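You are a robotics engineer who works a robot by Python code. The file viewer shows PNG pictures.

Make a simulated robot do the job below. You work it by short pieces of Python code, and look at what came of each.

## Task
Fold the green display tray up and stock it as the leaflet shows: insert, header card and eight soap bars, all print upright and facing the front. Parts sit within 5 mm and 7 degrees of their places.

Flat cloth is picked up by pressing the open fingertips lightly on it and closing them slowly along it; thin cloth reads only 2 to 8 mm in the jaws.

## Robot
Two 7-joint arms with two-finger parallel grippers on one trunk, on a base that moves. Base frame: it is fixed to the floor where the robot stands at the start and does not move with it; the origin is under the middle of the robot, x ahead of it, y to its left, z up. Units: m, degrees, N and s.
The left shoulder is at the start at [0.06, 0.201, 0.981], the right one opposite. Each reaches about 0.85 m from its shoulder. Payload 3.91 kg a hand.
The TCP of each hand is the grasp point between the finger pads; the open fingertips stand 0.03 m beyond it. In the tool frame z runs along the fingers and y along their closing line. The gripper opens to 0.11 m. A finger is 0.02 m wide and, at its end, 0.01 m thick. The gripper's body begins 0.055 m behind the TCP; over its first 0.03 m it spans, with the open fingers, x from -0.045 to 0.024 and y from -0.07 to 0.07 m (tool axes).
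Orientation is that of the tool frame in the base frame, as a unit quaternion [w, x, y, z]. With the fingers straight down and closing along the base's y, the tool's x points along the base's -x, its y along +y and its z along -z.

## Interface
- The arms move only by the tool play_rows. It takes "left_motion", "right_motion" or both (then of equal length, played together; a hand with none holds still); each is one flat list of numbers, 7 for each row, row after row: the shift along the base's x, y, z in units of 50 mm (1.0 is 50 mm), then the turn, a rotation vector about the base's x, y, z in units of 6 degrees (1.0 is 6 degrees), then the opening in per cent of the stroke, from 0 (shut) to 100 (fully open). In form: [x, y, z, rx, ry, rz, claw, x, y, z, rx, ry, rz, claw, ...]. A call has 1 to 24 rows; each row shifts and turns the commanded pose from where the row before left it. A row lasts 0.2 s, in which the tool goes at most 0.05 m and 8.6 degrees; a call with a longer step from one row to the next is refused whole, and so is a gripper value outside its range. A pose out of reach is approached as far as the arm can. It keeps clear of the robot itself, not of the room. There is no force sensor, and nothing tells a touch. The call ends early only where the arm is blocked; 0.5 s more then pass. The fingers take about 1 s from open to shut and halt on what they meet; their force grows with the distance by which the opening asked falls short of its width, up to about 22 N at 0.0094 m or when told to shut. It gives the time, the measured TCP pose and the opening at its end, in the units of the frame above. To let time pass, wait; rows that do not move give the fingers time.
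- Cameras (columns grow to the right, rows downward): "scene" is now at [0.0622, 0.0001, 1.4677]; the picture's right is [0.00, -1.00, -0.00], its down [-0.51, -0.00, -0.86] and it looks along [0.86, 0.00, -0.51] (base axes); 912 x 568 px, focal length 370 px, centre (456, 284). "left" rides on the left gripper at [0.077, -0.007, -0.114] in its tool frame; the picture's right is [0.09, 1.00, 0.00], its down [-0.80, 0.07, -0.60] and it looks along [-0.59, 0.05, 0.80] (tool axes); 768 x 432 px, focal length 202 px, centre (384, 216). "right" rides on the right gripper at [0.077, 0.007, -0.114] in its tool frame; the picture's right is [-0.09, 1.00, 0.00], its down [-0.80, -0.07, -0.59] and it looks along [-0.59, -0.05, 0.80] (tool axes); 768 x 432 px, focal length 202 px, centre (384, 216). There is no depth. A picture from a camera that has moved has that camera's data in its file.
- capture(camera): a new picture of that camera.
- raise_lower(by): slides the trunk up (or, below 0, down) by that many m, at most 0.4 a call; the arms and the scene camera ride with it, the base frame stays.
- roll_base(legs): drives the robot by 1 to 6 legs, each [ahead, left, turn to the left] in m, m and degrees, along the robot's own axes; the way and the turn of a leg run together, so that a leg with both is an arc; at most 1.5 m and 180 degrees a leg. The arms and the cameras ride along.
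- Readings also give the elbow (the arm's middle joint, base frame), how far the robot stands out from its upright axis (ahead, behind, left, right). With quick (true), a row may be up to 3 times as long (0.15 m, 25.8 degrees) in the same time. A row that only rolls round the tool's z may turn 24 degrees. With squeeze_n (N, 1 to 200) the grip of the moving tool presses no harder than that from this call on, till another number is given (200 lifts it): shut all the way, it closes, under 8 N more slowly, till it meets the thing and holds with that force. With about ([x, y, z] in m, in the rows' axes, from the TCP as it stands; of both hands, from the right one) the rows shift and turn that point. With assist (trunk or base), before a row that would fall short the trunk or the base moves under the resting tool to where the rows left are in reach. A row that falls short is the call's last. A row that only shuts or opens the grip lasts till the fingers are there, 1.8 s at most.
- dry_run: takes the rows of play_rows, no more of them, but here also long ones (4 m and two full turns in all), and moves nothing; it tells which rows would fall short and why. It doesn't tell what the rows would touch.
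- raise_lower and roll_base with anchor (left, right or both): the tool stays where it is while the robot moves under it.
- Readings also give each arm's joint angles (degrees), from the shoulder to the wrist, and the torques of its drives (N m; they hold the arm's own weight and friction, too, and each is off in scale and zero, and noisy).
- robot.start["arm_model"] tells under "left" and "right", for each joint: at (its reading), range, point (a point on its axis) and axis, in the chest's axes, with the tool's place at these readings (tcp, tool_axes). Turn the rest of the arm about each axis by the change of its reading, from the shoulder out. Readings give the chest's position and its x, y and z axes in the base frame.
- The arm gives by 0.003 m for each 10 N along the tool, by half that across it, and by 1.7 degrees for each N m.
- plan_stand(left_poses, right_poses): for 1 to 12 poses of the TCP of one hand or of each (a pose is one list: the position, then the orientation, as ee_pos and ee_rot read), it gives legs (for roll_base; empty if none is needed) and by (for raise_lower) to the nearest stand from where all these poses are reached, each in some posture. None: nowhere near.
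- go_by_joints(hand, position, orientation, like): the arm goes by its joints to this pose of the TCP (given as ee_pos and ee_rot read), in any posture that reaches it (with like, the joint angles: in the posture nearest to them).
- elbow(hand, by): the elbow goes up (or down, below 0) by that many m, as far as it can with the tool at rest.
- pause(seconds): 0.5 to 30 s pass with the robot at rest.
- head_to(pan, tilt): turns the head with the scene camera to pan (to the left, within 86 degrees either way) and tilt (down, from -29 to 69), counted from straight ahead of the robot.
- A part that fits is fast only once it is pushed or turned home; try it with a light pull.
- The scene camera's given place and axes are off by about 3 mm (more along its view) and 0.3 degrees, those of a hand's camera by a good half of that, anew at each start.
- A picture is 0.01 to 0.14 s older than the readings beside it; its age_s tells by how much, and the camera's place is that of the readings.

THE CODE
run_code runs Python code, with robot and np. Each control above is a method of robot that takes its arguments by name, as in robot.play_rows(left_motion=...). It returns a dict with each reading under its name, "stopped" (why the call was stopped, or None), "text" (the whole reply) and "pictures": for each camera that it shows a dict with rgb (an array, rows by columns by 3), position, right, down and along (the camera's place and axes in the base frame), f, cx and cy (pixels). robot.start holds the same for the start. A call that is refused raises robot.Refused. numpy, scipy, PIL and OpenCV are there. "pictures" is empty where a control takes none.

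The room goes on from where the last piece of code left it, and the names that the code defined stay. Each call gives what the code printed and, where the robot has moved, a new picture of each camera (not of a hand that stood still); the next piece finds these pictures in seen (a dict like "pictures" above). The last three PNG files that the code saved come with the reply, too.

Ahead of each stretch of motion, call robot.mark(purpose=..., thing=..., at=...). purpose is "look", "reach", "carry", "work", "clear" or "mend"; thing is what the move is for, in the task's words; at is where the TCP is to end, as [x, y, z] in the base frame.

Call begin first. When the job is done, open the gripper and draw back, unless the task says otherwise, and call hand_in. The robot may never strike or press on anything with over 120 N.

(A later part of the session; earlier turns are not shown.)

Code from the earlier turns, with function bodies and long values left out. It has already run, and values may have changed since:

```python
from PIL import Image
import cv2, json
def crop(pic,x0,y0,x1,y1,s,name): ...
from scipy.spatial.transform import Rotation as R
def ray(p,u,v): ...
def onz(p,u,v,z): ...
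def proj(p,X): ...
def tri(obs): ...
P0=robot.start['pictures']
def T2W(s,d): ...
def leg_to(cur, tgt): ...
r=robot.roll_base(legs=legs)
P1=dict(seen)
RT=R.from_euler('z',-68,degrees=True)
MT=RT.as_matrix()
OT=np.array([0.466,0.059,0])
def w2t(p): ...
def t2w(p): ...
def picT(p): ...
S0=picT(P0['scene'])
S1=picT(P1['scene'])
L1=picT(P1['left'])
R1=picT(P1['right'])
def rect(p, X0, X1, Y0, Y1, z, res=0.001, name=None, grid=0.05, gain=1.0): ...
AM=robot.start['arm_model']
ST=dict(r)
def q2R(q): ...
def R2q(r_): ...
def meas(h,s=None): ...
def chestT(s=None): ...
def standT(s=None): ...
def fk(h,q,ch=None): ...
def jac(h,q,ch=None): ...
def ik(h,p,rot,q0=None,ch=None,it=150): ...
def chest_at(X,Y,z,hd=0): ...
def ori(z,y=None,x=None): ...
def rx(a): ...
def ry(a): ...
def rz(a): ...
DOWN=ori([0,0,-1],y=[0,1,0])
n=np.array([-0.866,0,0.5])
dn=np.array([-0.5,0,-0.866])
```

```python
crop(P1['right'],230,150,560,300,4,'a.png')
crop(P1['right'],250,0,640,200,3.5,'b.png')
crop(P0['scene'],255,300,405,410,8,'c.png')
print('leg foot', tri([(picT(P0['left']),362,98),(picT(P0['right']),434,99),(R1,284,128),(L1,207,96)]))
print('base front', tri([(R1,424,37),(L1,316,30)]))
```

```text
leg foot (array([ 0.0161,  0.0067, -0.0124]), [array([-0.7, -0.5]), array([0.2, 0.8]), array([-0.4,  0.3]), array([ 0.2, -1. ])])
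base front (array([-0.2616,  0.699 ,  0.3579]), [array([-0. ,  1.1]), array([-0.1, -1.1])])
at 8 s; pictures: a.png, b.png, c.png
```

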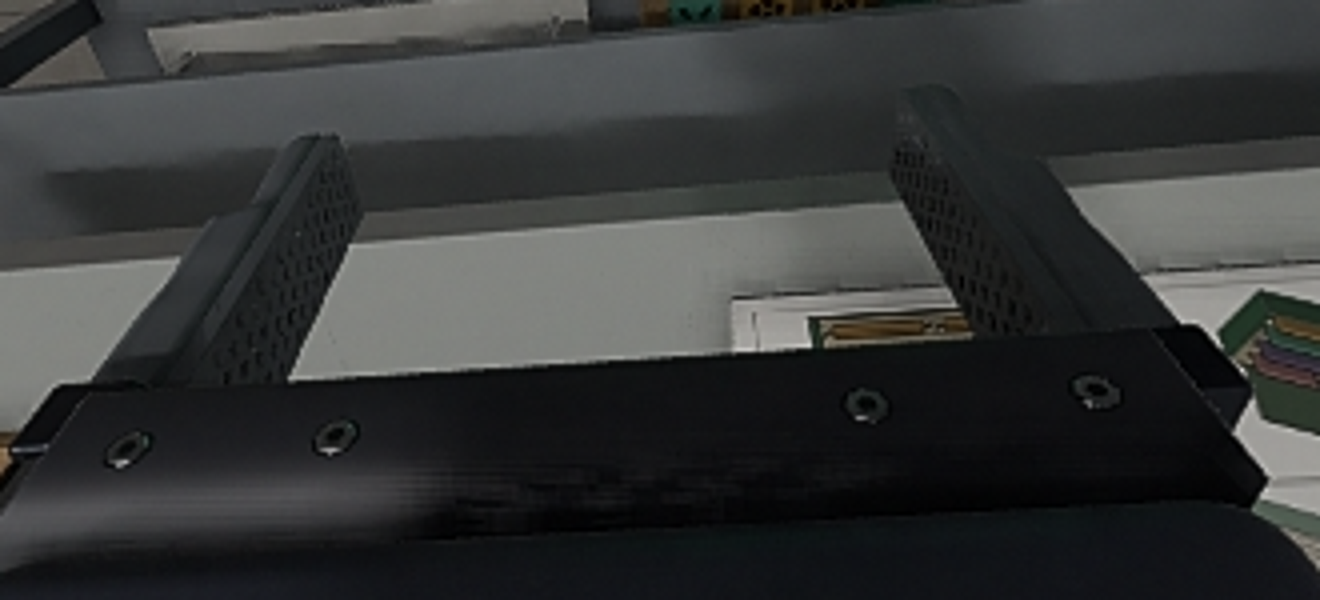

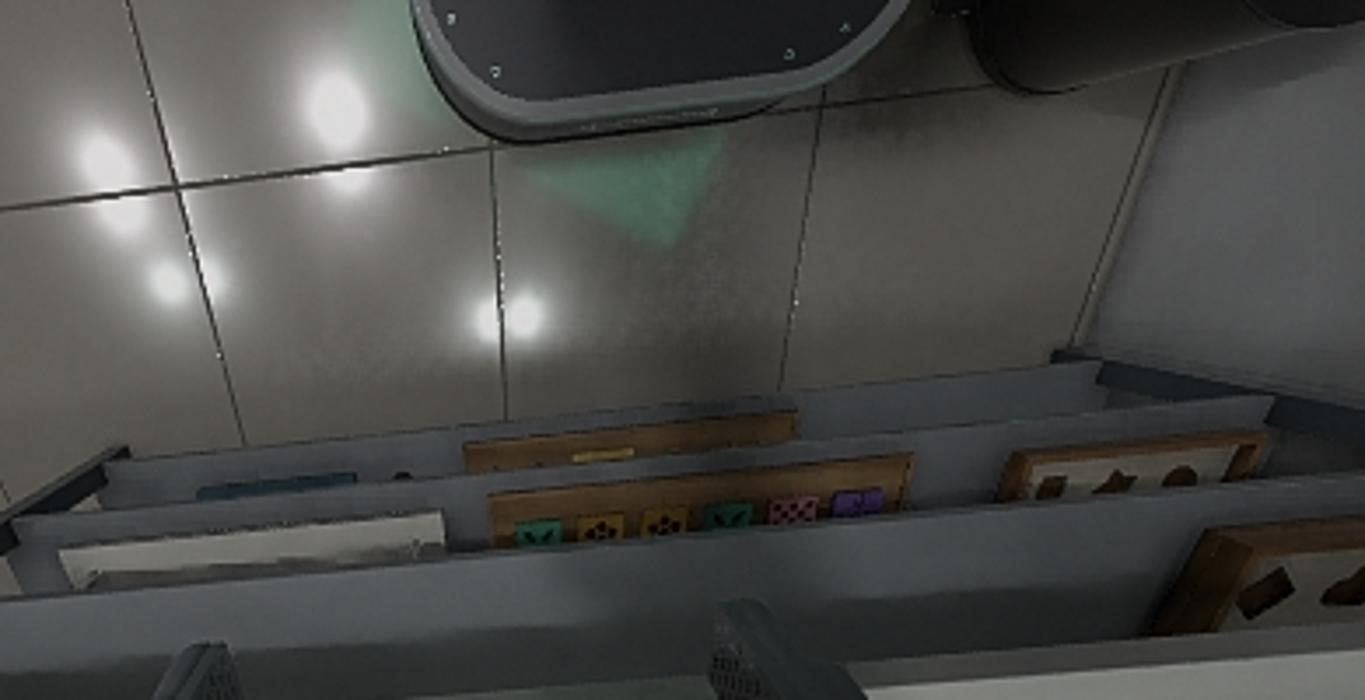

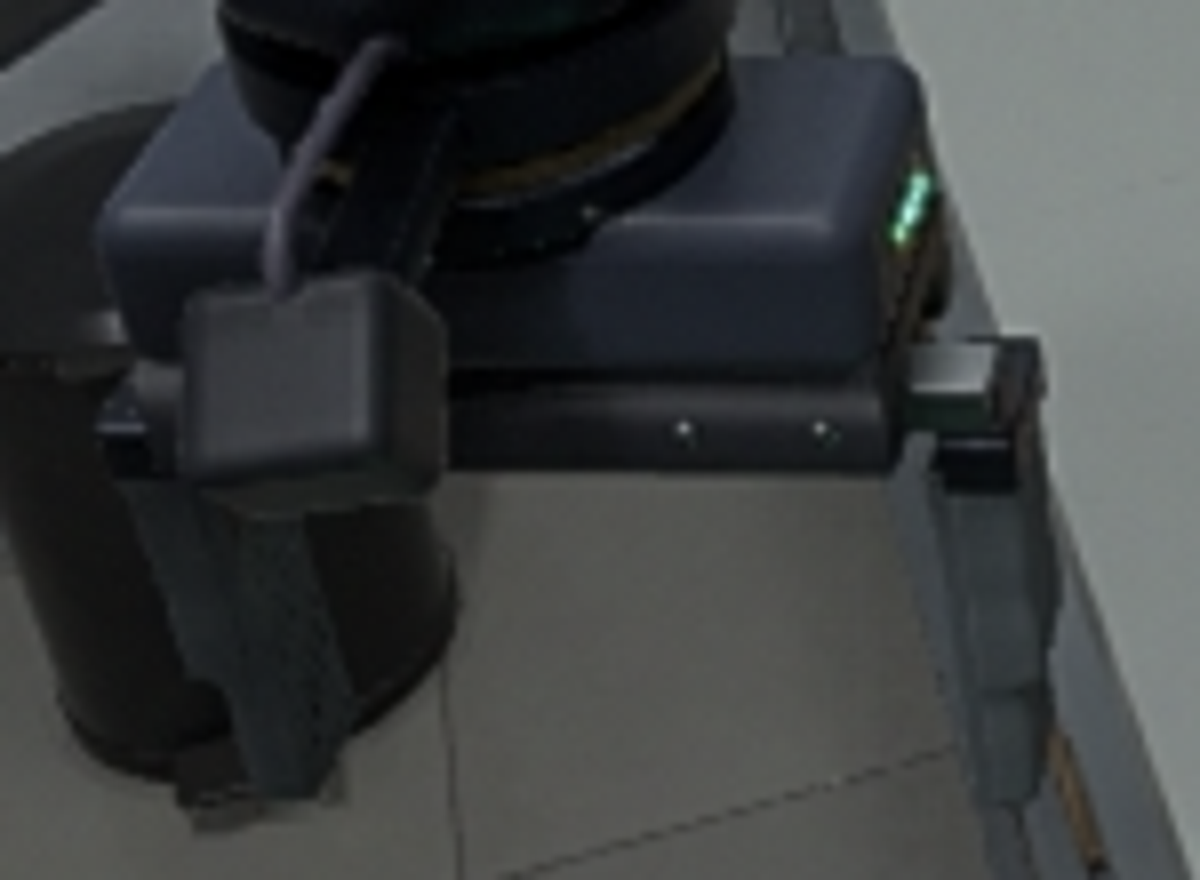

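```python
CMD={}; GRIP={'left':100.,'right':100.}
def upd(res,sync=False):
    global ST
    ST=dict(ST); ST.update({k:v for k,v in res.items() if k!='pictures'})
    if sync:
        for h in ('left','right'): CMD[h]=meas(h)
    if res.get('stopped'): print('STOPPED',res['stopped'])
    return res
def status():
    for h in ('left','right'):
        p,o=meas(h); e=(p-CMD[h][0])*1000; er=np.degrees((o*CMD[h][1].inv()).as_rotvec())
        print(h,'pos',p,'err mm',e.round(1),'deg',er.round(1),'w',ST[h+'_grip_width'],'q',ST[h+'_joint angles'],'tau',ST[h+'_joint torques'],'elb',w2t(ST[h+'_elbow']).round(3))
    print('stand',standT(),'chest z',ST['chest position'][2],'t',ST['time_s'])
def mark(purpose,thing,at): robot.mark(purpose=purpose,thing=thing,at=[float(x) for x in t2w(at)])
def drive(X,Y,hd=0,anchor=None):
    tgt=[*t2w([X,Y,0])[:2],hd-68]
    kw={'anchor':anchor} if anchor else {}
    res=robot.roll_base(legs=[leg_to(ST['robot x, y, heading'],tgt)],**kw)
    return upd(res,sync=True)
mark('reach','leaflet',[0.06,0.52,1.043])
res=drive(-0.34,0.72)
print(res['text'])
upd(robot.head_to(pan=0,tilt=48)); status()
```

```text
time_s: 9.7
left_ee_pos: [1.3083, 0.3176, 1.1071]
left_ee_rot: [-0.001, 0.559, 0.829, 0.001]
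left_grip_width: 0.1097
left_joint angles: [-26.1, 13.0, -3.4, 82.8, -17.7, 92.2, 23.2]
left_joint torques: [-2.24, -7.08, 2.32, -6.0, 0.01, 0.09, -0.01]
left_elbow: [1.3195, 0.6297, 1.3033]
right_ee_pos: [0.968, 0.1983, 1.043]
right_ee_rot: [-0.001, 0.559, 0.829, 0.001]
right_grip_width: 0.1102
right_joint angles: [-5.8, 8.4, 10.8, 97.2, -21.0, 81.2, 21.1]
right_joint torques: [-2.92, -7.6, 2.3, -6.17, 0.0, 0.07, -0.01]
right_elbow: [0.7579, 0.4246, 1.2969]
trunk travel left (down, up): [-0.425, 0.165]
robot x, y, heading: [1.0034, 0.643, -68.0]
stands out: [0.466, 0.287, 0.355, 0.383]
chest position: [1.0046, 0.6426, 0.9822]
chest axes: [[0.3756, -0.9268, -0.0017], [0.9268, 0.3756, 0.0002], [0.0005, -0.0017, 1.0]]
head pan, tilt: [0.2, 30.8]
left pos [0.0759 0.878  1.1081] err mm [0.2 0.1 1. ] deg [-0.  -0.2  0.2] w 0.1097 q [-26.1, 13.0, -3.4, 82.8, -17.7, 92.2, 23.2] tau [-2.4, -6.65, 2.22, -6.09, -0.01, 0.04, -0.03] elb [-0.214  1.003  1.303]
right pos [0.0584 0.5177 1.0433] err mm [-0.5  0.1  0.3] deg [0. 0. 0.] w 0.1102 q [-5.8, 8.3, 10.8, 97.3, -21.0, 81.2, 21.1] tau [-2.95, -7.05, 2.26, -6.26, 0.0, 0.02, 0.01] elb [-0.23   0.408  1.297]
stand [-0.3403  0.7171  0.    ] chest z 0.9822 t 10.9
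at 11 s; pictures: scene, right, left
```

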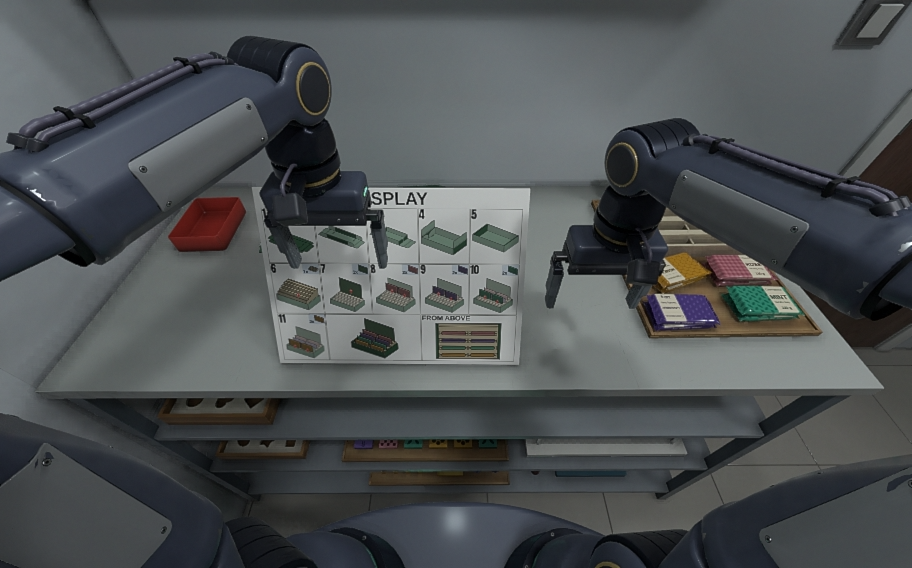

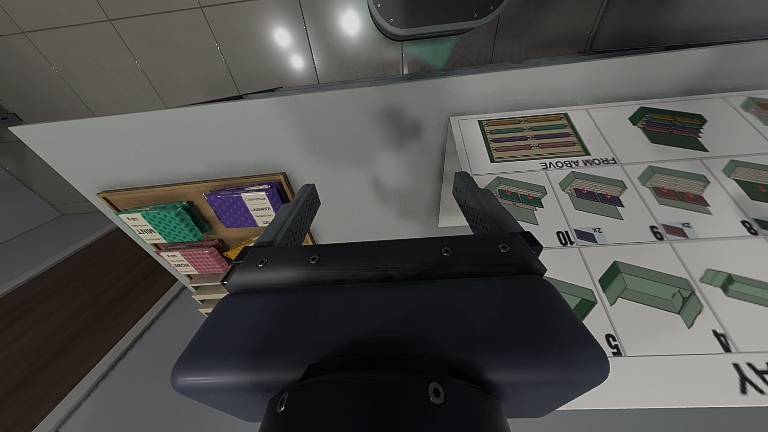

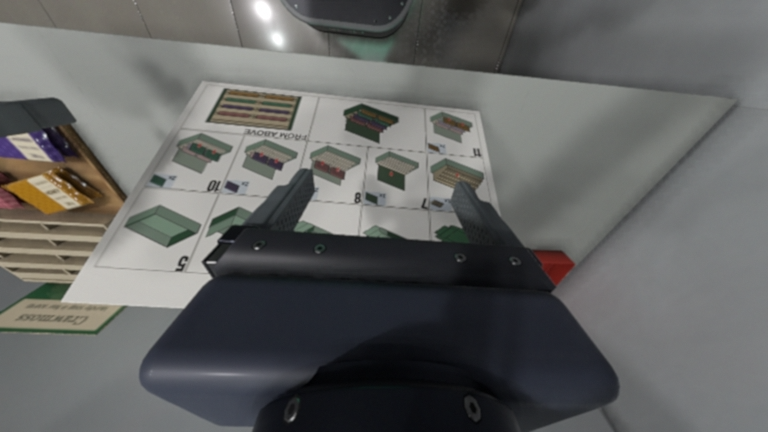

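```python
S2,L2,R2=[picT(seen[k]) for k in ('scene','left','right')]
print('corner',tri([(S0,424,463),(R1,96,228),(S2,884,388.5),(R2,8,127)]))
print('corner L',tri([(S1,110,437),(S2,36,391.5),(L2,738,99),(L1,618,195)]))
print('leaf top right',tri([(S0,419,201),(S1,539.3,265),(S2,531,188),(L2,62,301)]))
print('leaf bot right',tri([(S0,377,288),(S1,537.5,416),(R1,413,225),(S2,519,365),(R2,450,117),(L2,202,81.5)]))
print('leaf bot left',tri([(S1,327,413.5),(R1,651,211),(L1,426,205),(S2,280.5,362.5),(L2,480,111)]))
print('base back right',tri([(S0,435.5,278),(R2,439,226)]))
print('tray',tri([(S0,468,424),(S2,821,336),(R2,97,194)]))
print('red',tri([(S2,169,237),(S0,439,198)]), onz(S2,180,251,0.858),onz(S2,227,250,0.858))
im=crop(seen['right'],420,80,768,330,4,'a.png'); im.rotate(180).save('a.png')
crop(seen['scene'],255,180,535,375,5,'b.png')
im=crop(seen['right'],90,160,330,320,5,'c.png'); im.rotate(180).save('c.png')
```

```text
corner (array([-0.0007, -0.0044,  0.8576]), [array([0. , 0.7]), array([-1.2,  0.6]), array([-2.3, -1.1]), array([-1.6, -1.9])])
corner L (array([-0.0123,  1.4193,  0.8634]), [array([-0.1,  0.3]), array([-1.9,  0.9]), array([-1.7, -1. ]), array([-0.5,  1.8])])
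leaf top right (array([0.189 , 0.6049, 1.1249]), [array([-0.3,  0.4]), array([ 0.2, -0.4]), array([ 0. , -0.2]), array([0.9, 0.5])])
leaf bot right (array([0.0394, 0.6065, 0.8645]), [array([-0.3,  0.4]), array([ 0.3, -0.4]), array([-0.1,  0.2]), array([ 0.3, -0.6]), array([ 0.8, -0.9]), array([1. , 0.3])])
leaf bot left (array([0.0426, 1.0284, 0.8643]), [array([-0.4,  0.2]), array([ 1.3, -0.8]), array([-0.9,  0.3]), array([-1. ,  0.3]), array([-1.4,  1.4])])
base back right (array([0.2321, 0.6065, 0.8598]), [array([-0.1,  0.2]), array([0.1, 0.4])])
tray (array([0.1028, 0.0372, 0.8658]), [array([0.3, 0.1]), array([-0.4, -2.3]), array([-0.6, -2.9])])
red (array([0.5511, 1.5464, 0.7727]), [array([ -2.6, -15.4]), array([-4.3,  6.5])]) [0.3367 1.3533 0.858 ] [0.3401 1.2464 0.858 ]
at 11 s; pictures: a.png, b.png, c.png
```

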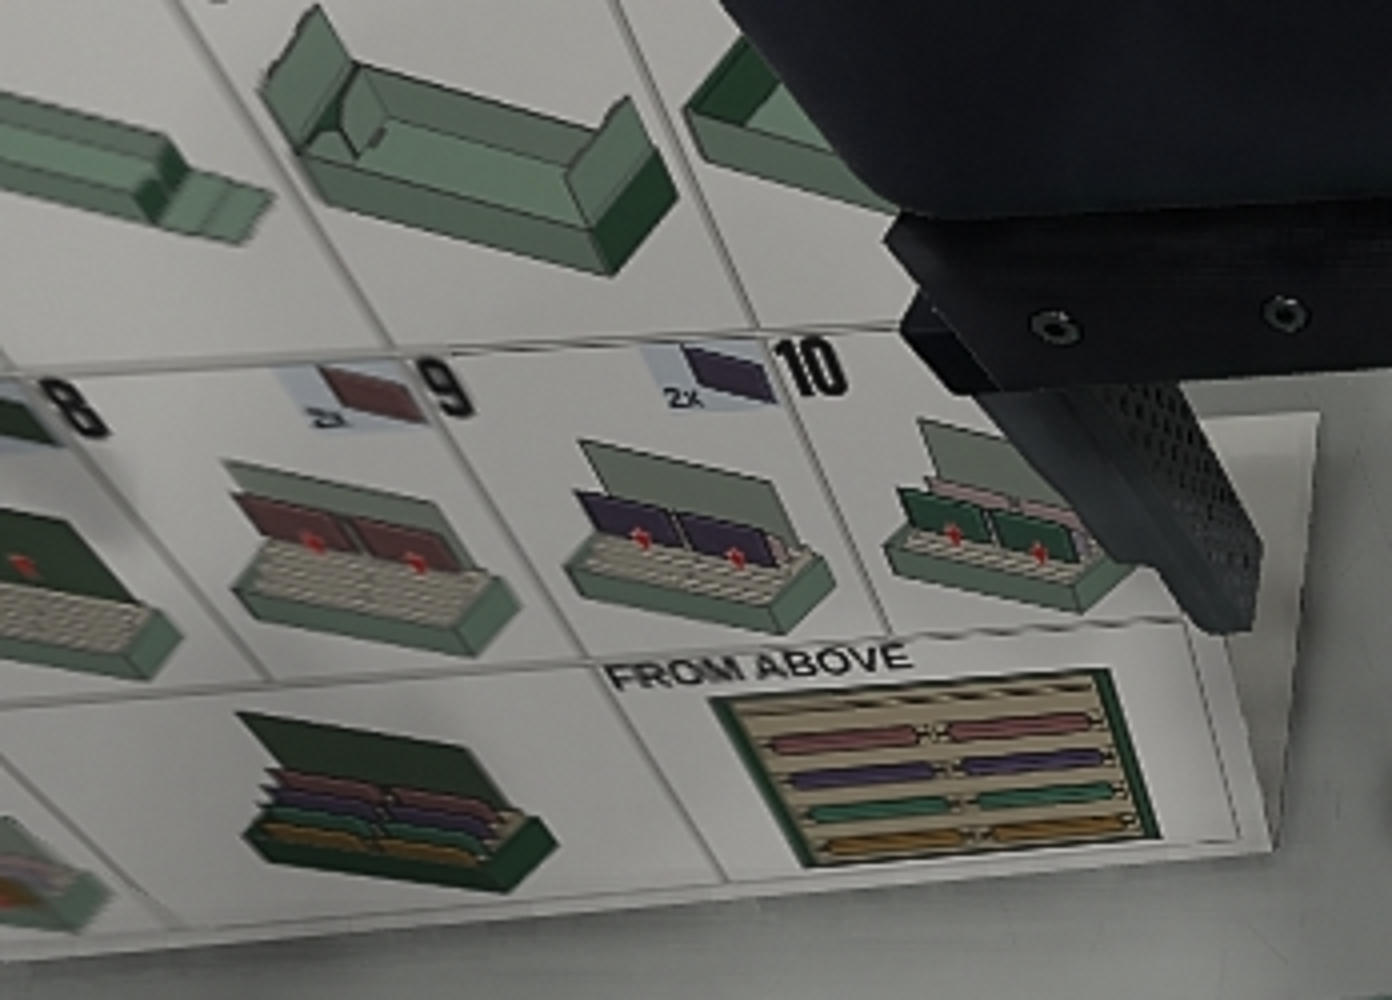

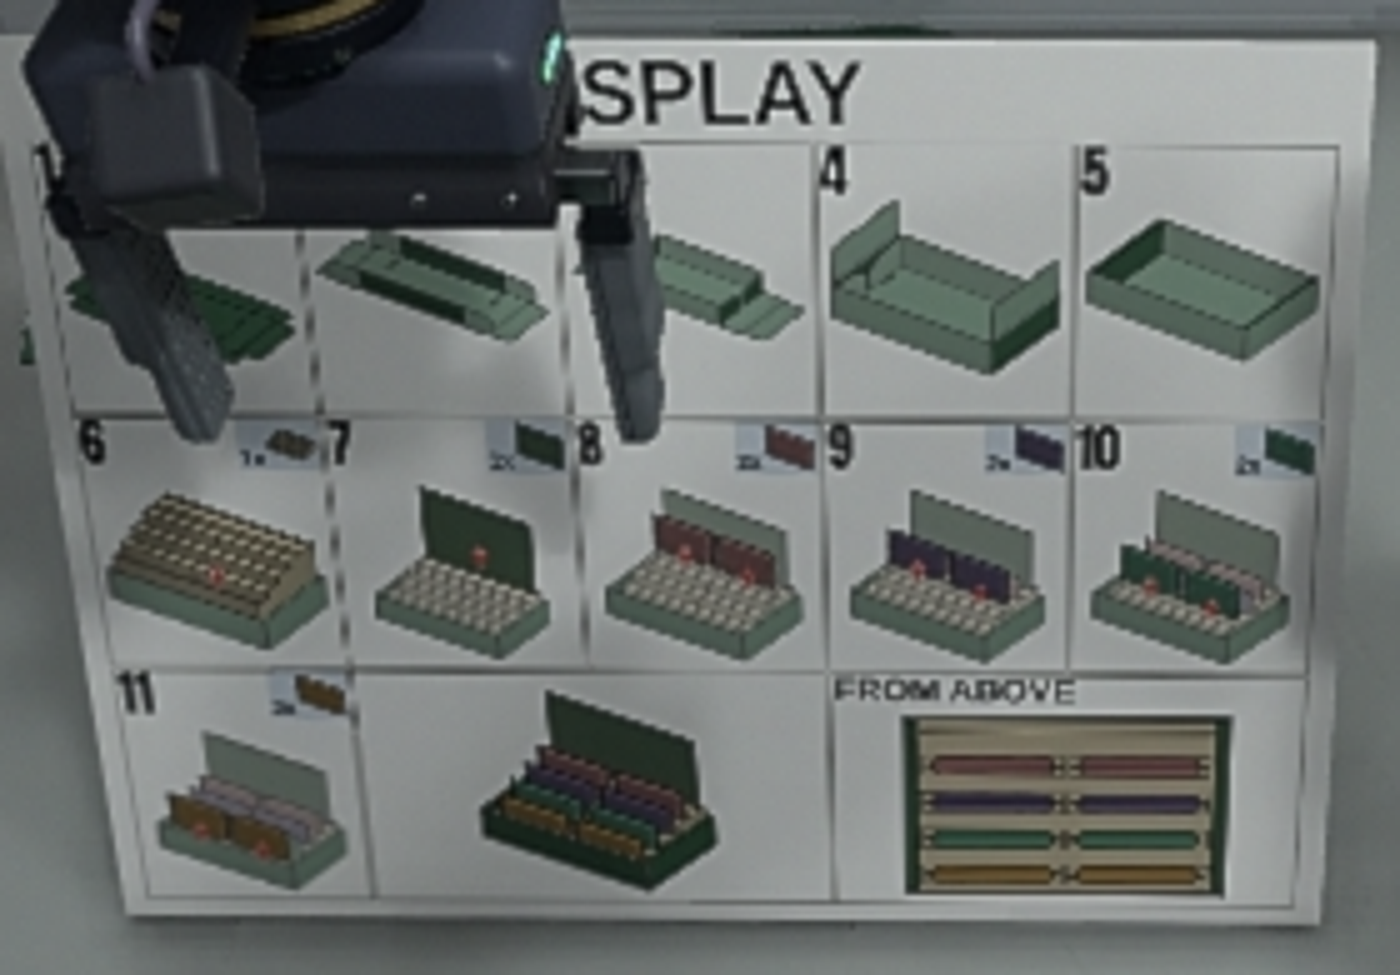

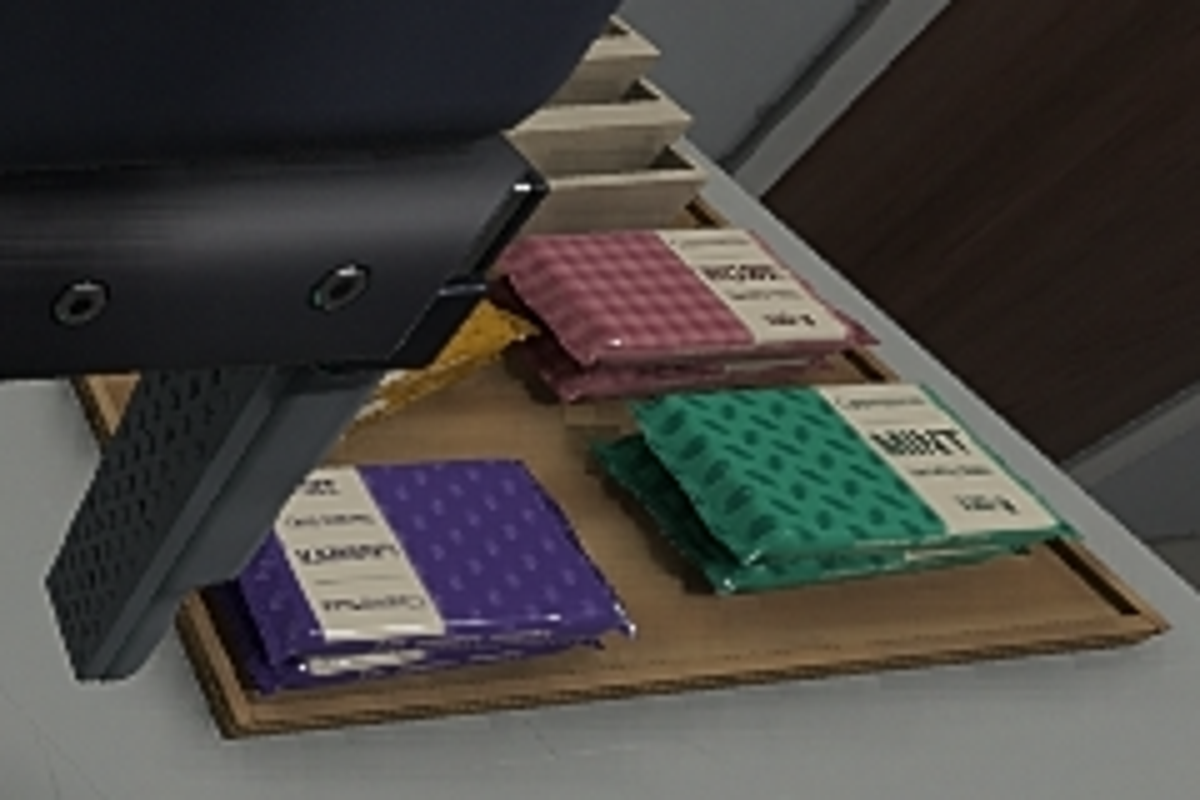

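```python
ZT=0.859
LEAF0=dict(br=np.array([0.0394,0.6065,0.8645]),tr=np.array([0.189,0.605,1.125]),bl=np.array([0.0426,1.0284,0.8643]))
def dense(h,wps,start=None,g0=None):
    """wps: list of (pos|None, rot|None, grip|None); returns dense samples with corner rounding"""
    p,o=start or CMD[h]; g=GRIP[h] if g0 is None else g0
    K=[(np.array(p,float),o,g)]
    for w in wps:
        w=list(w)+[None]*(3-len(w))
        K.append((np.array(w[0],float) if w[0] is not None else K[-1][0], w[1] if w[1] is not None else K[-1][1], w[2] if w[2] is not None else K[-1][2]))
    return K
def lerp(a,b,t):
    return (a[0]+(b[0]-a[0])*t, R.from_rotvec((b[1]*a[1].inv()).as_rotvec()*t)*a[1], a[2]+(b[2]-a[2])*t)
def path(h,wps,v=0.04,w=7.0,rnd=0.3,start=None,g0=None,n=None,ease=True,gs=22.):
    K=dense(h,wps,start,g0)
    # round the corners (quadratic blend)
    D=[K[0]]
    def cost(a,b): return max(np.linalg.norm(a[0]-b[0])/v,np.degrees((a[1]*b[1].inv()).magnitude())/w,abs(a[2]-b[2])/gs,1e-6)
    for i in range(1,len(K)-1):
        if rnd>0:
            c=min(cost(K[i-1],K[i]),cost(K[i],K[i+1]))*rnd
            a=lerp(K[i],K[i-1],c/cost(K[i-1],K[i])); b=lerp(K[i],K[i+1],c/cost(K[i],K[i+1]))
            for t in np.linspace(0,1,6): D.append(lerp(lerp(a,K[i],t),lerp(K[i],b,t),t))
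        else: D.append(K[i])
    D.append(K[-1])
    S=np.r_[0,np.cumsum([cost(D[i],D[i+1]) for i in range(len(D)-1)])]
    N=n or int(np.ceil(S[-1]+(1.0 if ease and S[-1]>1.5 else 0)-1e-6)); N=max(N,1)
    wt=np.ones(N)
    if ease and N>=3: wt[0]=wt[-1]=0.5
    out=[]
    for s in np.cumsum(wt)/wt.sum()*S[-1]:
        i=min(np.searchsorted(S,s,side='right')-1,len(D)-2)
        out.append(lerp(D[i],D[i+1],min(1,(s-S[i])/(S[i+1]-S[i]))))
    return out
def cont(h,rows,wps,**k): return rows+path(h,wps,start=rows[-1][:2],g0=rows[-1][2],**k)
def hold(h,n,rows=None,g=None):
    p,o,gg=rows[-1] if rows else (*CMD[h],GRIP[h])
    return (rows or [])+[(p,o,gg if g is None else g)]*n
def torows(h,rows,start=None):
    p,o=start or CMD[h]; out=[]
    for (p2,o2,g) in rows:
        out+=[*(MT@(p2-p)/0.05),*(MT@np.degrees((o2*o.inv()).as_rotvec())/6),float(np.clip(g,0,100))]; p,o=p2,o2
    return [float(x) for x in out]
def pad(L,Rr):
    n=max(len(L or []),len(Rr or []))
    if L: L=L+[L[-1]]*(n-len(L))
    if Rr: Rr=Rr+[Rr[-1]]*(n-len(Rr))
    return L,Rr,n
def play(L=None,Rr=None,**kw):
    L,Rr,n=pad(L,Rr); k=int(np.ceil(n/24)); b=np.linspace(0,n,k+1).round().astype(int)
    for i in range(k):
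        a={}
        if L: a['left_motion']=torows('left',L[b[i]:b[i+1]])
        if Rr: a['right_motion']=torows('right',Rr[b[i]:b[i+1]])
        res=upd(robot.play_rows(**a,**kw))
        for h,rows in (('left',L),('right',Rr)):
            if rows: CMD[h]=rows[b[i+1]-1][:2]; GRIP[h]=rows[b[i+1]-1][2]
        extra=[k_ for k_ in res if k_ not in robot.start]
        if extra: print({k_:res[k_] for k_ in extra})
        if res.get('stopped') or any('short' in k_ for k_ in extra):
            print(res['text']); 
            for h in ('left','right'): CMD[h]=meas(h)
            raise RuntimeError('stopped')
    return res
def dry(L=None,Rr=None):
    L,Rr,n=pad(L,Rr); idx=np.unique(np.linspace(0,n-1,min(n,24)).round().astype(int)); a={}
    if L: a['left_motion']=torows('left',[L[i] for i in idx])
    if Rr: a['right_motion']=torows('right',[Rr[i] for i in idx])
    t=robot.dry_run(**a)['text']; print('dry',n,'rows:',t)
def simik(h,rows,every=4,q=None,ch=None):
    for i,(p,o,g) in enumerate(rows):
        q,e1,e2,pts=ik(h,p,o,q,ch)
        if i%every==0 or i==len(rows)-1: print(i,p,q.round(),'err',round(e1,3),round(e2,1),'elb',pts[3].round(3))
    return q
a=np.radians(25); zL=np.cos(a)*np.array([0,1,0])+np.sin(a)*dn
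O_LEAF=ori(zL,y=-n); G_LEAF=np.array([0.1025,0.618,0.97])
pre=G_LEAF-0.065*zL
Rr=path('right',[([0.1,0.51,1.02],lerp((0,CMD['right'][1],0),(0,O_LEAF,0),0.8)[1],50),(pre,O_LEAF,40)])
L=path('left',[([-0.05,0.98,1.14],DOWN)],n=10)
dry(L,Rr); simik('right',Rr)
mark('reach','leaflet',pre)
res=play(L,Rr); print(res['text']); status()
```

```text
dry 19 rows: every row is in reach
0 [0.0603 0.5174 1.0422] [ -5.  10.  10.  95. -20.  83.  23.] err 0.0 0.0 elb [-0.221  0.408  1.297]
4 [0.0717 0.5152 1.0358] [-2. 19.  6. 85. -8. 94. 35.] err 0.0 0.0 elb [-0.171  0.411  1.284]
8 [0.0832 0.5131 1.0294] [  3.  26.   2.  78.   6. 101.  50.] err 0.0 0.0 elb [-0.134  0.405  1.266]
12 [0.0946 0.511  1.023 ] [  8.  30.  -2.  76.  21. 104.  65.] err 0.0 0.0 elb [-0.114  0.394  1.249]
16 [0.1095 0.5386 1.0047] [10. 32. -5. 83. 37. 97. 81.] err 0.0 0.0 elb [-0.105  0.389  1.241]
18 [0.1162 0.5591 0.9938] [10. 33. -5. 87. 43. 91. 86.] err 0.0 0.0 elb [-0.101  0.39   1.239]
{"left joints allow a turn about the tool's z of": [210.0, -160.0], "right joints allow a turn about the tool's z of": [90.0, -340.0]}
time_s: 16.2
left_ee_pos: [1.3549, 0.4721, 1.1412]
left_ee_rot: [0.0, 0.558, 0.83, 0.0]
left_grip_width: 0.1097
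left_joint angles: [-23.3, -12.2, -5.1, 96.0, -20.5, 102.0, 15.2]
left_joint torques: [-0.39, -0.94, 2.8, -5.59, 0.0, 0.12, 0.0]
left_elbow: [1.3168, 0.7751, 1.2809]
right_ee_pos: [1.0287, 0.1629, 0.9943]
right_ee_rot: [-0.312, 0.826, 0.019, 0.469]
right_grip_width: 0.0437
right_joint angles: [10.0, 31.8, -4.9, 88.1, 43.1, 91.1, 85.7]
right_joint torques: [-4.92, -12.92, 2.27, -5.01, 0.82, 0.64, 0.0]
right_elbow: [0.7873, 0.3025, 1.2398]
left joints allow a turn about the tool's z of: [210.0, -160.0]
right joints allow a turn about the tool's z of: [90.0, -340.0]
trunk travel left (down, up): [-0.425, 0.165]
robot x, y, heading: [1.0034, 0.6431, -68.0]
stands out: [0.556, 0.287, 0.413, 0.395]
chest position: [1.0051, 0.6422, 0.9797]
chest axes: [[0.3756, -0.9268, -0.0013], [0.9268, 0.3756, 0.0], [0.0005, -0.0012, 1.0]]
head pan, tilt: [-0.1, 48.0]
left pos [-0.05    0.9789  1.1412] err mm [-0.  -1.1  1.2] deg [0.  0.  0.2] w 0.1097 q [-23.3, -12.2, -5.1, 96.0, -20.5, 102.0, 15.2] tau [-0.39, -0.94, 2.8, -5.59, 0.0, 0.12, 0.0] elb [-0.345  1.057  1.281]
right pos [0.1145 0.5606 0.9943] err mm [-1.8  1.6  0.5] deg [ 0.1 -0.2 -0.1] w 0.0437 q [10.0, 31.8, -4.9, 88.1, 43.1, 91.1, 85.7] tau [-4.92, -12.92, 2.27, -5.01, 0.82, 0.64, 0.0] elb [-0.105  0.389  1.24 ]
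stand [-0.3403  0.7171  0.    ] chest z 0.9797 t 16.2
at 16 s; pictures: scene, right, left
```

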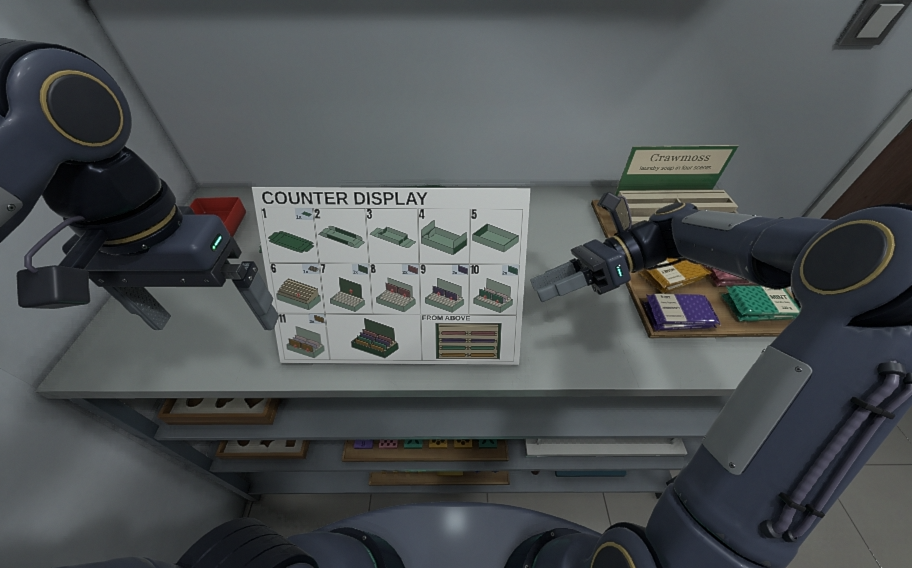

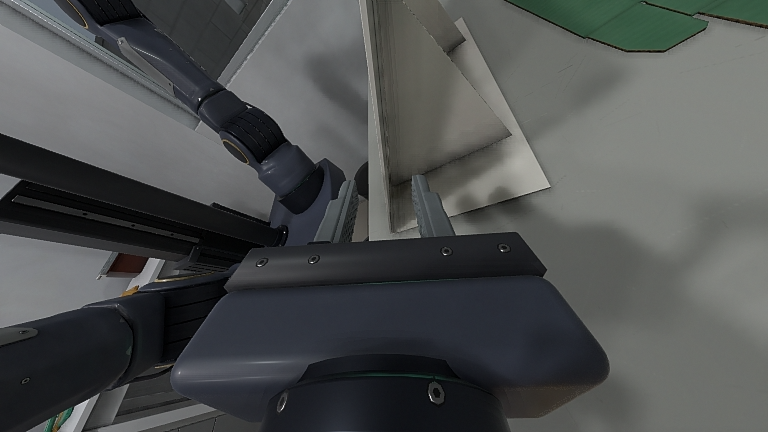

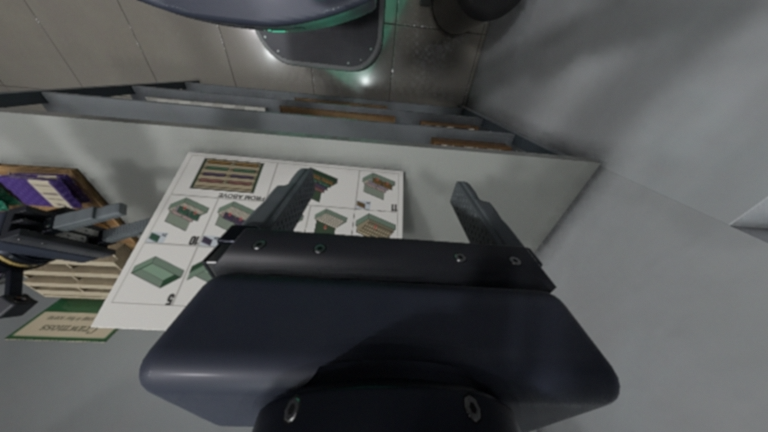

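```python
import inspect
IGN=lambda k_:'joints allow' in k_
def play(L=None,Rr=None,**kw):
    L,Rr,n=pad(L,Rr); k=int(np.ceil(n/24)); b=np.linspace(0,n,k+1).round().astype(int)
    for i in range(k):
        a={}
        if L: a['left_motion']=torows('left',L[b[i]:b[i+1]])
        if Rr: a['right_motion']=torows('right',Rr[b[i]:b[i+1]])
        res=upd(robot.play_rows(**a,**kw))
        for h,rows in (('left',L),('right',Rr)):
            if rows: CMD[h]=rows[b[i+1]-1][:2]; GRIP[h]=rows[b[i+1]-1][2]
        extra=[k_ for k_ in res if k_ not in robot.start and not IGN(k_)]
        if extra: print({k_:res[k_] for k_ in extra})
        if res.get('stopped') or any('short' in k_ for k_ in extra):
            print(res['text']); 
            for h in ('left','right'): CMD[h]=meas(h)
            raise RuntimeError('stopped')
    return res
R3=picT(seen['right'])
# panel edge faces in the right picture, on the plane Y=0.606
for u,v in [(360,0),(365.5,0),(381,195),(386,195)]:
    o,d=ray(R3,u,v); X=o+d*(0.606-o[1])/d[1]; print(X,(X-LEAF0['br'])@n)
print((G_LEAF-LEAF0['br'])@n)
mark('reach','leaflet',G_LEAF)
Rr=path('right',[(G_LEAF,None,25)],v=0.025); Rr=hold('right',1,Rr,g=0)
play(Rr=Rr,squeeze_n=200); status()
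mark('carry','leaflet',G_LEAF+[0,0.37,0])
play(Rr=path('right',[(G_LEAF+[0,0.015,0],)],n=3)); status()
```

```text
[0.1575 0.606  1.0715] 0.0012491142607217315
[0.1593 0.606  1.0702] -0.0010168662733773814
[0.0832 0.606  0.9509] 0.005244724618603577
[0.0873 0.606  0.9477] 0.00013441614535120855
-0.001894600000000024
left pos [-0.0502  0.9791  1.1412] err mm [-0.2 -0.9  1.2] deg [0.  0.  0.2] w 0.1097 q [-23.4, -12.2, -5.0, 96.0, -20.5, 102.1, 15.2] tau [-0.23, -0.63, 2.47, -5.71, -0.04, 0.01, -0.05] elb [-0.345  1.057  1.281]
right pos [0.0997 0.6187 0.9692] err mm [-2.8  0.7 -0.8] deg [-0.3  0.   0.1] w 0.0027 q [5.3, 32.6, -3.0, 96.1, 45.6, 80.8, 84.2] tau [-4.34, -12.45, 2.42, -4.54, 0.78, 0.64, -0.01] elb [-0.098  0.403  1.243]
stand [-0.3403  0.7171  0.    ] chest z 0.9797 t 18.5
left pos [-0.0501  0.9791  1.1413] err mm [-0.1 -0.9  1.3] deg [0.  0.  0.2] w 0.1097 q [-23.4, -12.2, -5.0, 96.0, -20.5, 102.1, 15.2] tau [-0.1, -0.59, 2.28, -5.77, 0.02, -0.02, -0.02] elb [-0.345  1.057  1.281]
right pos [0.1008 0.6345 0.9705] err mm [-1.7  1.5  0.5] deg [-0.4  0.1 -0.2] w 0.0027 q [4.0, 32.8, -2.4, 96.6, 46.4, 78.9, 84.8] tau [-5.39, -12.51, 3.23, -5.03, 1.11, 0.92, 0.01] elb [-0.097  0.406  1.241]
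stand [-0.3403  0.7171  0.    ] chest z 0.9797 t 19.5
at 19 s; pictures: scene, right
```

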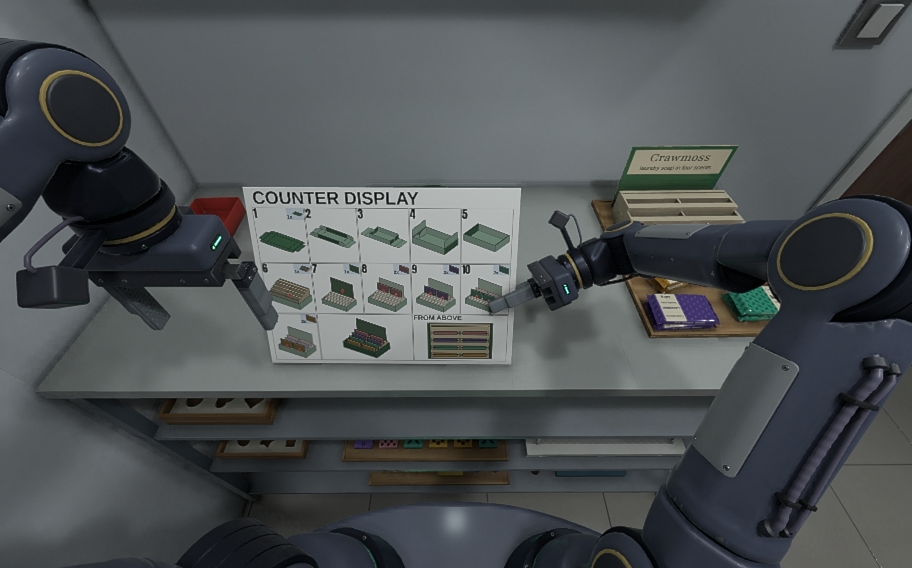

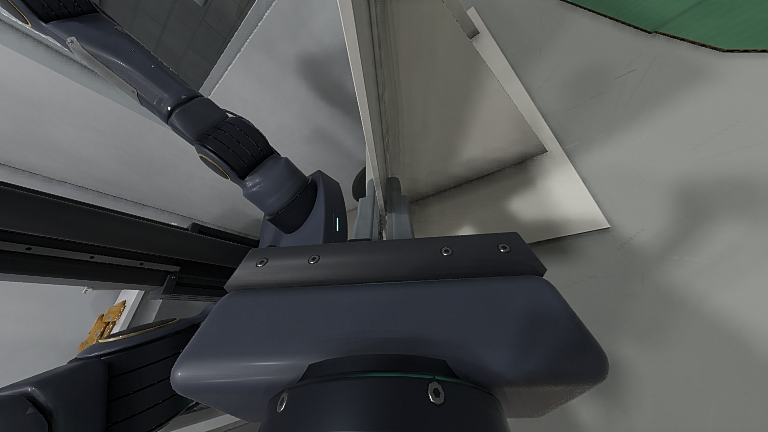

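```python
LEAF_SHIFT=np.array([0.0,0.37,0])
Rr=path('right',[(G_LEAF+LEAF_SHIFT,)],v=0.025)
dry(Rr=Rr); simik('right',Rr,6)
play(Rr=Rr); status()
```

```text
dry 16 rows: every row is in reach
0 [0.1025 0.6448 0.97  ] [ 3. 34. -2. 96. 47. 78. 85.] err 0.0 0.0 elb [-0.093  0.412  1.241]
6 [0.1025 0.7868 0.97  ] [-10.  41.   4.  95.  55.  62.  91.] err 0.0 0.0 elb [-0.063  0.467  1.234]
12 [0.1025 0.9288 0.97  ] [-24.  53.   8.  83.  59.  51.  98.] err 0.0 0.0 elb [-0.034  0.549  1.21 ]
15 [0.1025 0.988  0.97  ] [-30.  59.   8.  75.  59.  48. 103.] err 0.0 0.0 elb [-0.029  0.591  1.194]
left pos [-0.0505  0.9819  1.141 ] err mm [-0.5  1.9  1. ] deg [-0.1  0.1  0.2] w 0.1097 q [-23.4, -12.3, -5.0, 96.0, -20.5, 102.1, 15.2] tau [-0.17, -0.38, 2.55, -5.94, -0.01, 0.04, -0.06] elb [-0.345  1.057  1.281]
right pos [0.0994 0.9889 0.9698] err mm [-3.1  0.9 -0.2] deg [-0.4  0.1 -0. ] w 0.0027 q [-29.5, 58.1, 8.7, 75.9, 58.7, 46.9, 103.1] tau [-5.61, -16.94, 3.52, -5.92, 0.84, 0.52, 0.05] elb [-0.029  0.59   1.196]
stand [-0.3403  0.7171  0.    ] chest z 0.9811 t 23.6
at 24 s; pictures: scene, right
```

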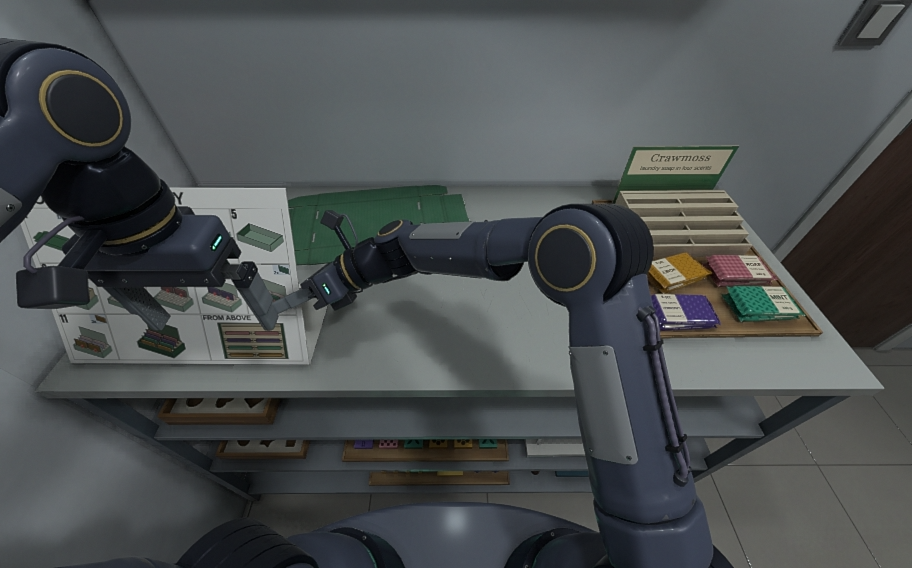

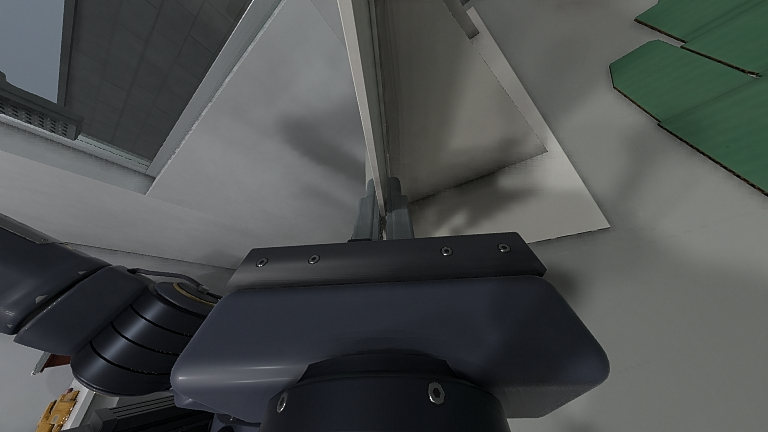

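```python
S4,R4=picT(seen['scene']),picT(seen['right'])
crop(seen['right'],590,0,768,210,6,'a.png')
rect(S4,0.2,0.66,0.6,1.25,ZT+0.002,0.0006,'b.png',gain=1.5)
rect(R4,0.2,0.5,0.8,1.25,ZT+0.002,0.0004,'c.png',gain=1.5)
```

```text
at 24 s; pictures: a.png, b.png, c.png
```

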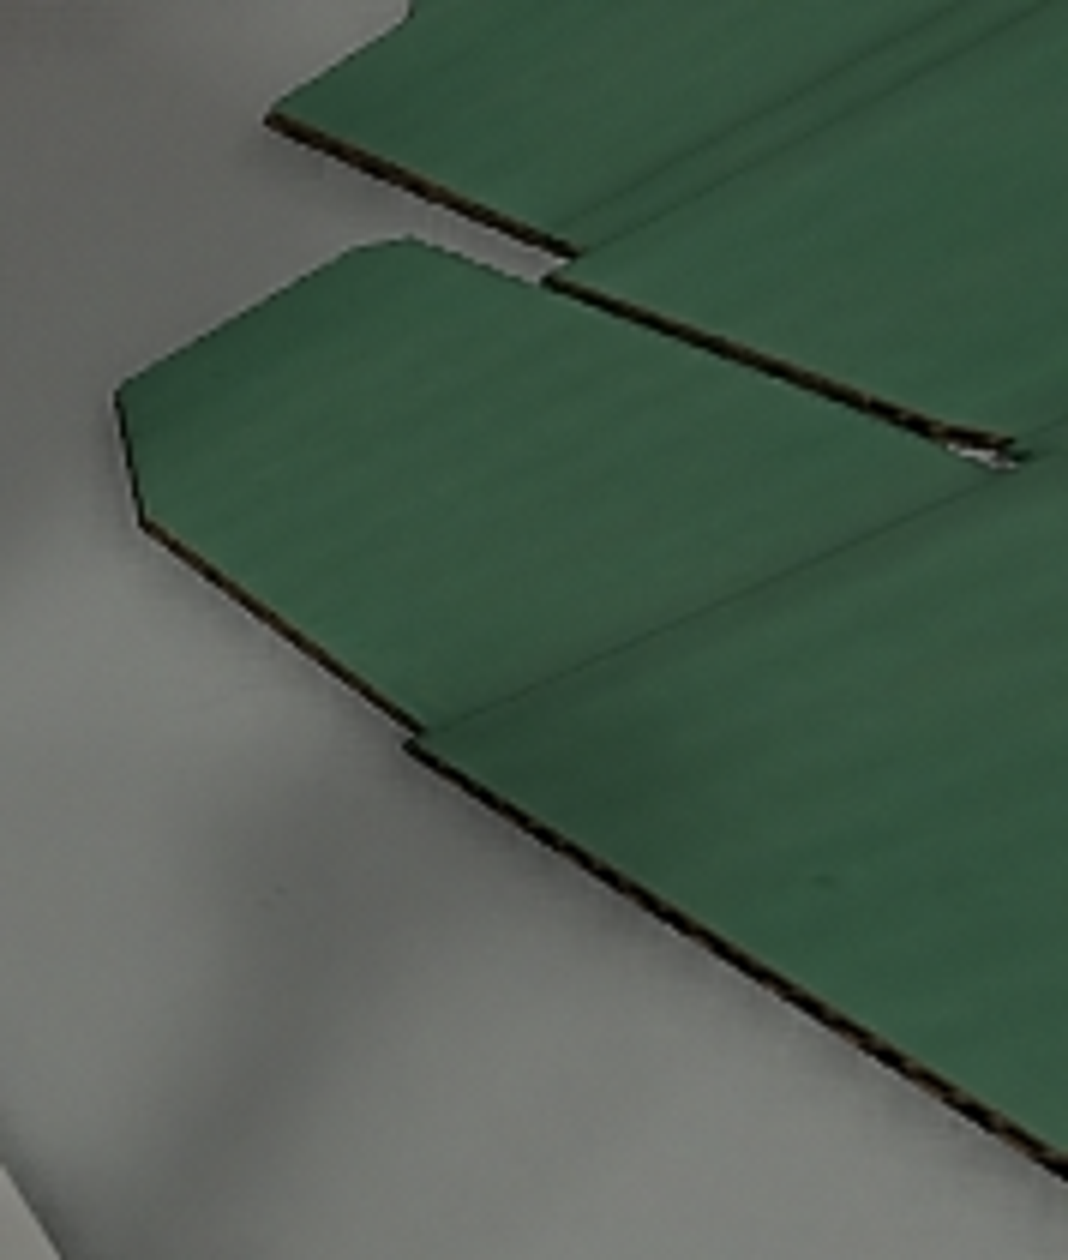

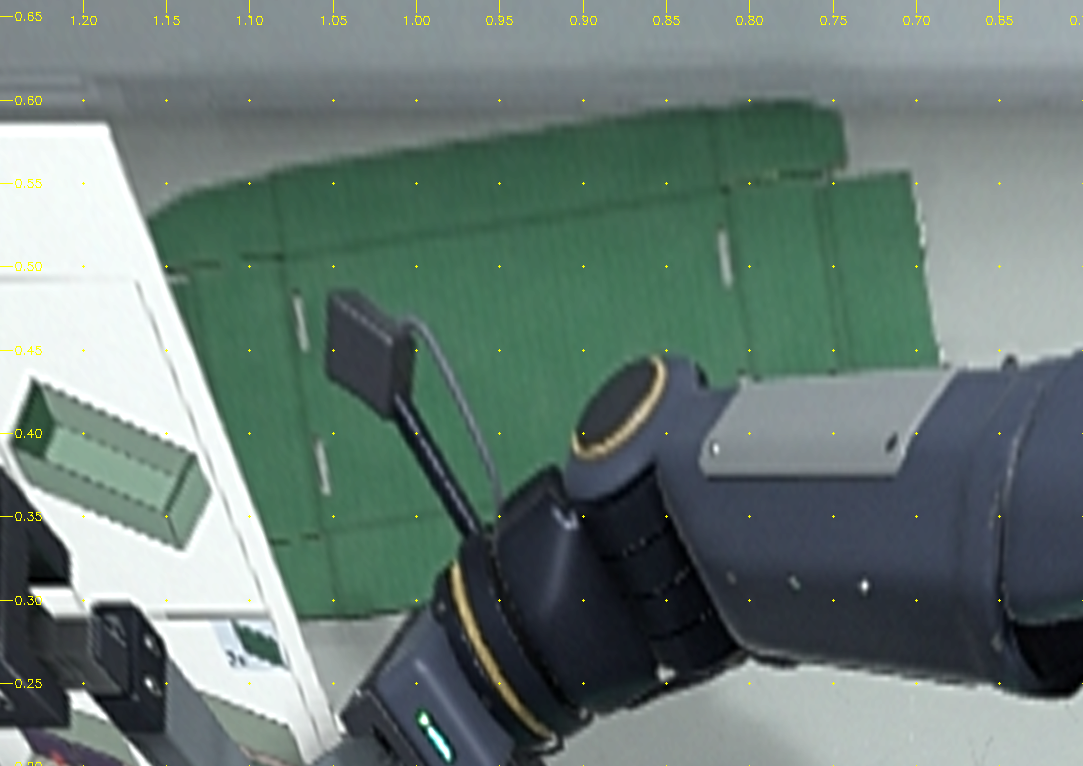

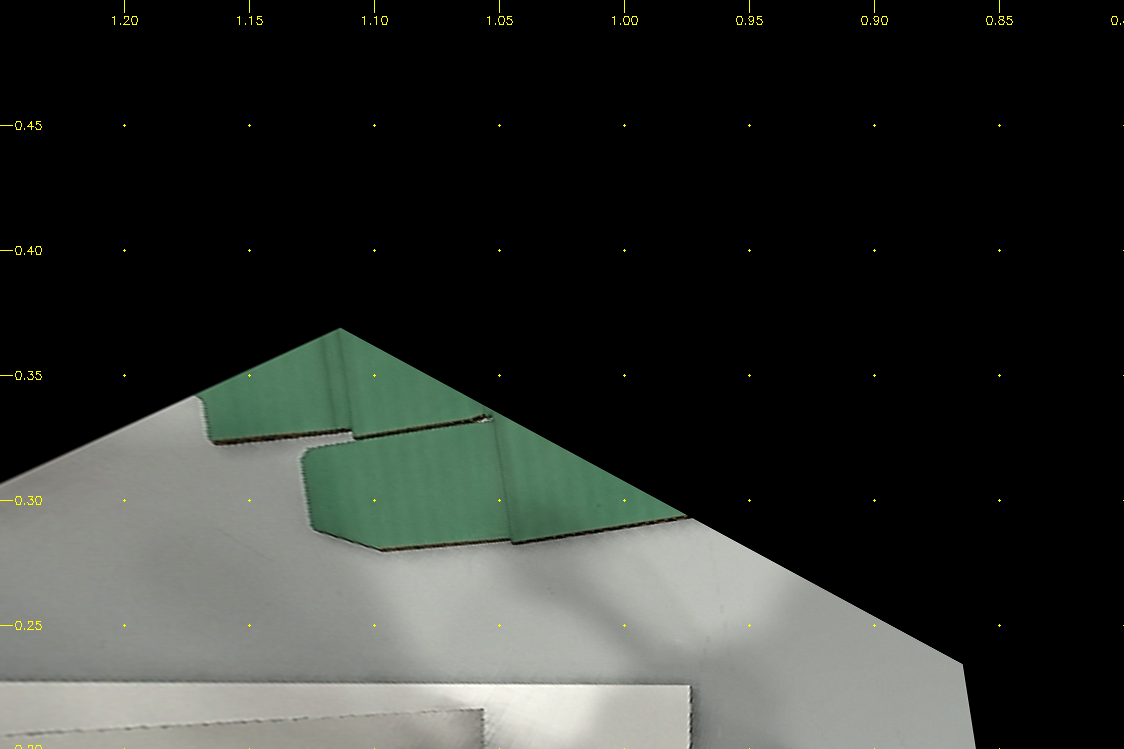

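```python
LOG=[]
_upd=upd
def upd(res,sync=False):
    _upd(res,sync); LOG.append(dict(ST)); return res
def tilt(t,yaw=0): return rz(yaw)*ry(-t)*DOWN     # fingers lean forward by t, then yaw
def tcp_for_tip(pt,o,tip=(0,0,0.03)): return np.array(pt)-o.apply(tip)
BL=dict(c=np.array([0.442,0.9355]),yaw=9.0)
def b2t(b,a,z=0,B=None):
    B=B or BL; return np.array([*B['c'],ZT])+rz(B['yaw']).apply([b,a,z])
o_pull=tilt(36,22)
print(o_pull.as_matrix())
pp=b2t(-0.055,-0.075,0.002)
p_above=tcp_for_tip(pp+[0,0,0.02],o_pull,(0.008,0,0.03))
g=CMD['right'][0]
R1_=hold('right',1,g=30)
R2_=cont('right',R1_,[(g-0.085*zL,O_LEAF,40),([0.26,0.84,0.98],lerp((0,O_LEAF,0),(0,o_pull,0),0.65)[1],70),(p_above,o_pull,80)])
dry(Rr=R2_); simik('right',R2_)
```

```text
[[-0.7501 -0.3746  0.545 ]
 [-0.3031  0.9272  0.2202]
 [-0.5878  0.     -0.809 ]]
dry 27 rows: every row is in reach
0 [0.1025 0.988  0.97  ] [-29.  59.   9.  75.  59.  48. 103.] err 0.0 0.0 elb [-0.027  0.589  1.194]
4 [0.1357 0.9032 0.9988] [-24.  52.   4.  72.  48.  62. 102.] err 0.0 0.0 elb [-0.036  0.55   1.213]
8 [0.1728 0.8844 0.9932] [-27.  59.   0.  53.  32.  76.  92.] err 0.0 0.0 elb [-0.023  0.58   1.191]
12 [0.2099 0.8655 0.9876] [-30.  65.  -3.  37.  19.  85.  77.] err 0.0 0.0 elb [-0.015  0.608  1.17 ]
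16 [0.2478 0.8473 0.9811] [-32.  67.  -7.  30.   8.  85.  56.] err 0.0 0.0 elb [-0.016  0.627  1.161]
20 [0.3014 0.8428 0.9575] [-33.  71. -10.  28.  -2.  74.  36.] err 0.0 0.0 elb [-0.013  0.643  1.145]
24 [0.3652 0.847  0.9229] [-32.  77. -12.  26.  -9.  57.  16.] err 0.0 0.0 elb [-0.002  0.654  1.115]
26 [0.3891 0.8486 0.91  ] [-31.  79. -12.  25. -11.  50.   9.] err 0.0 0.0 elb [0.004 0.655 1.101]
at 24 s; pictures: scene
```

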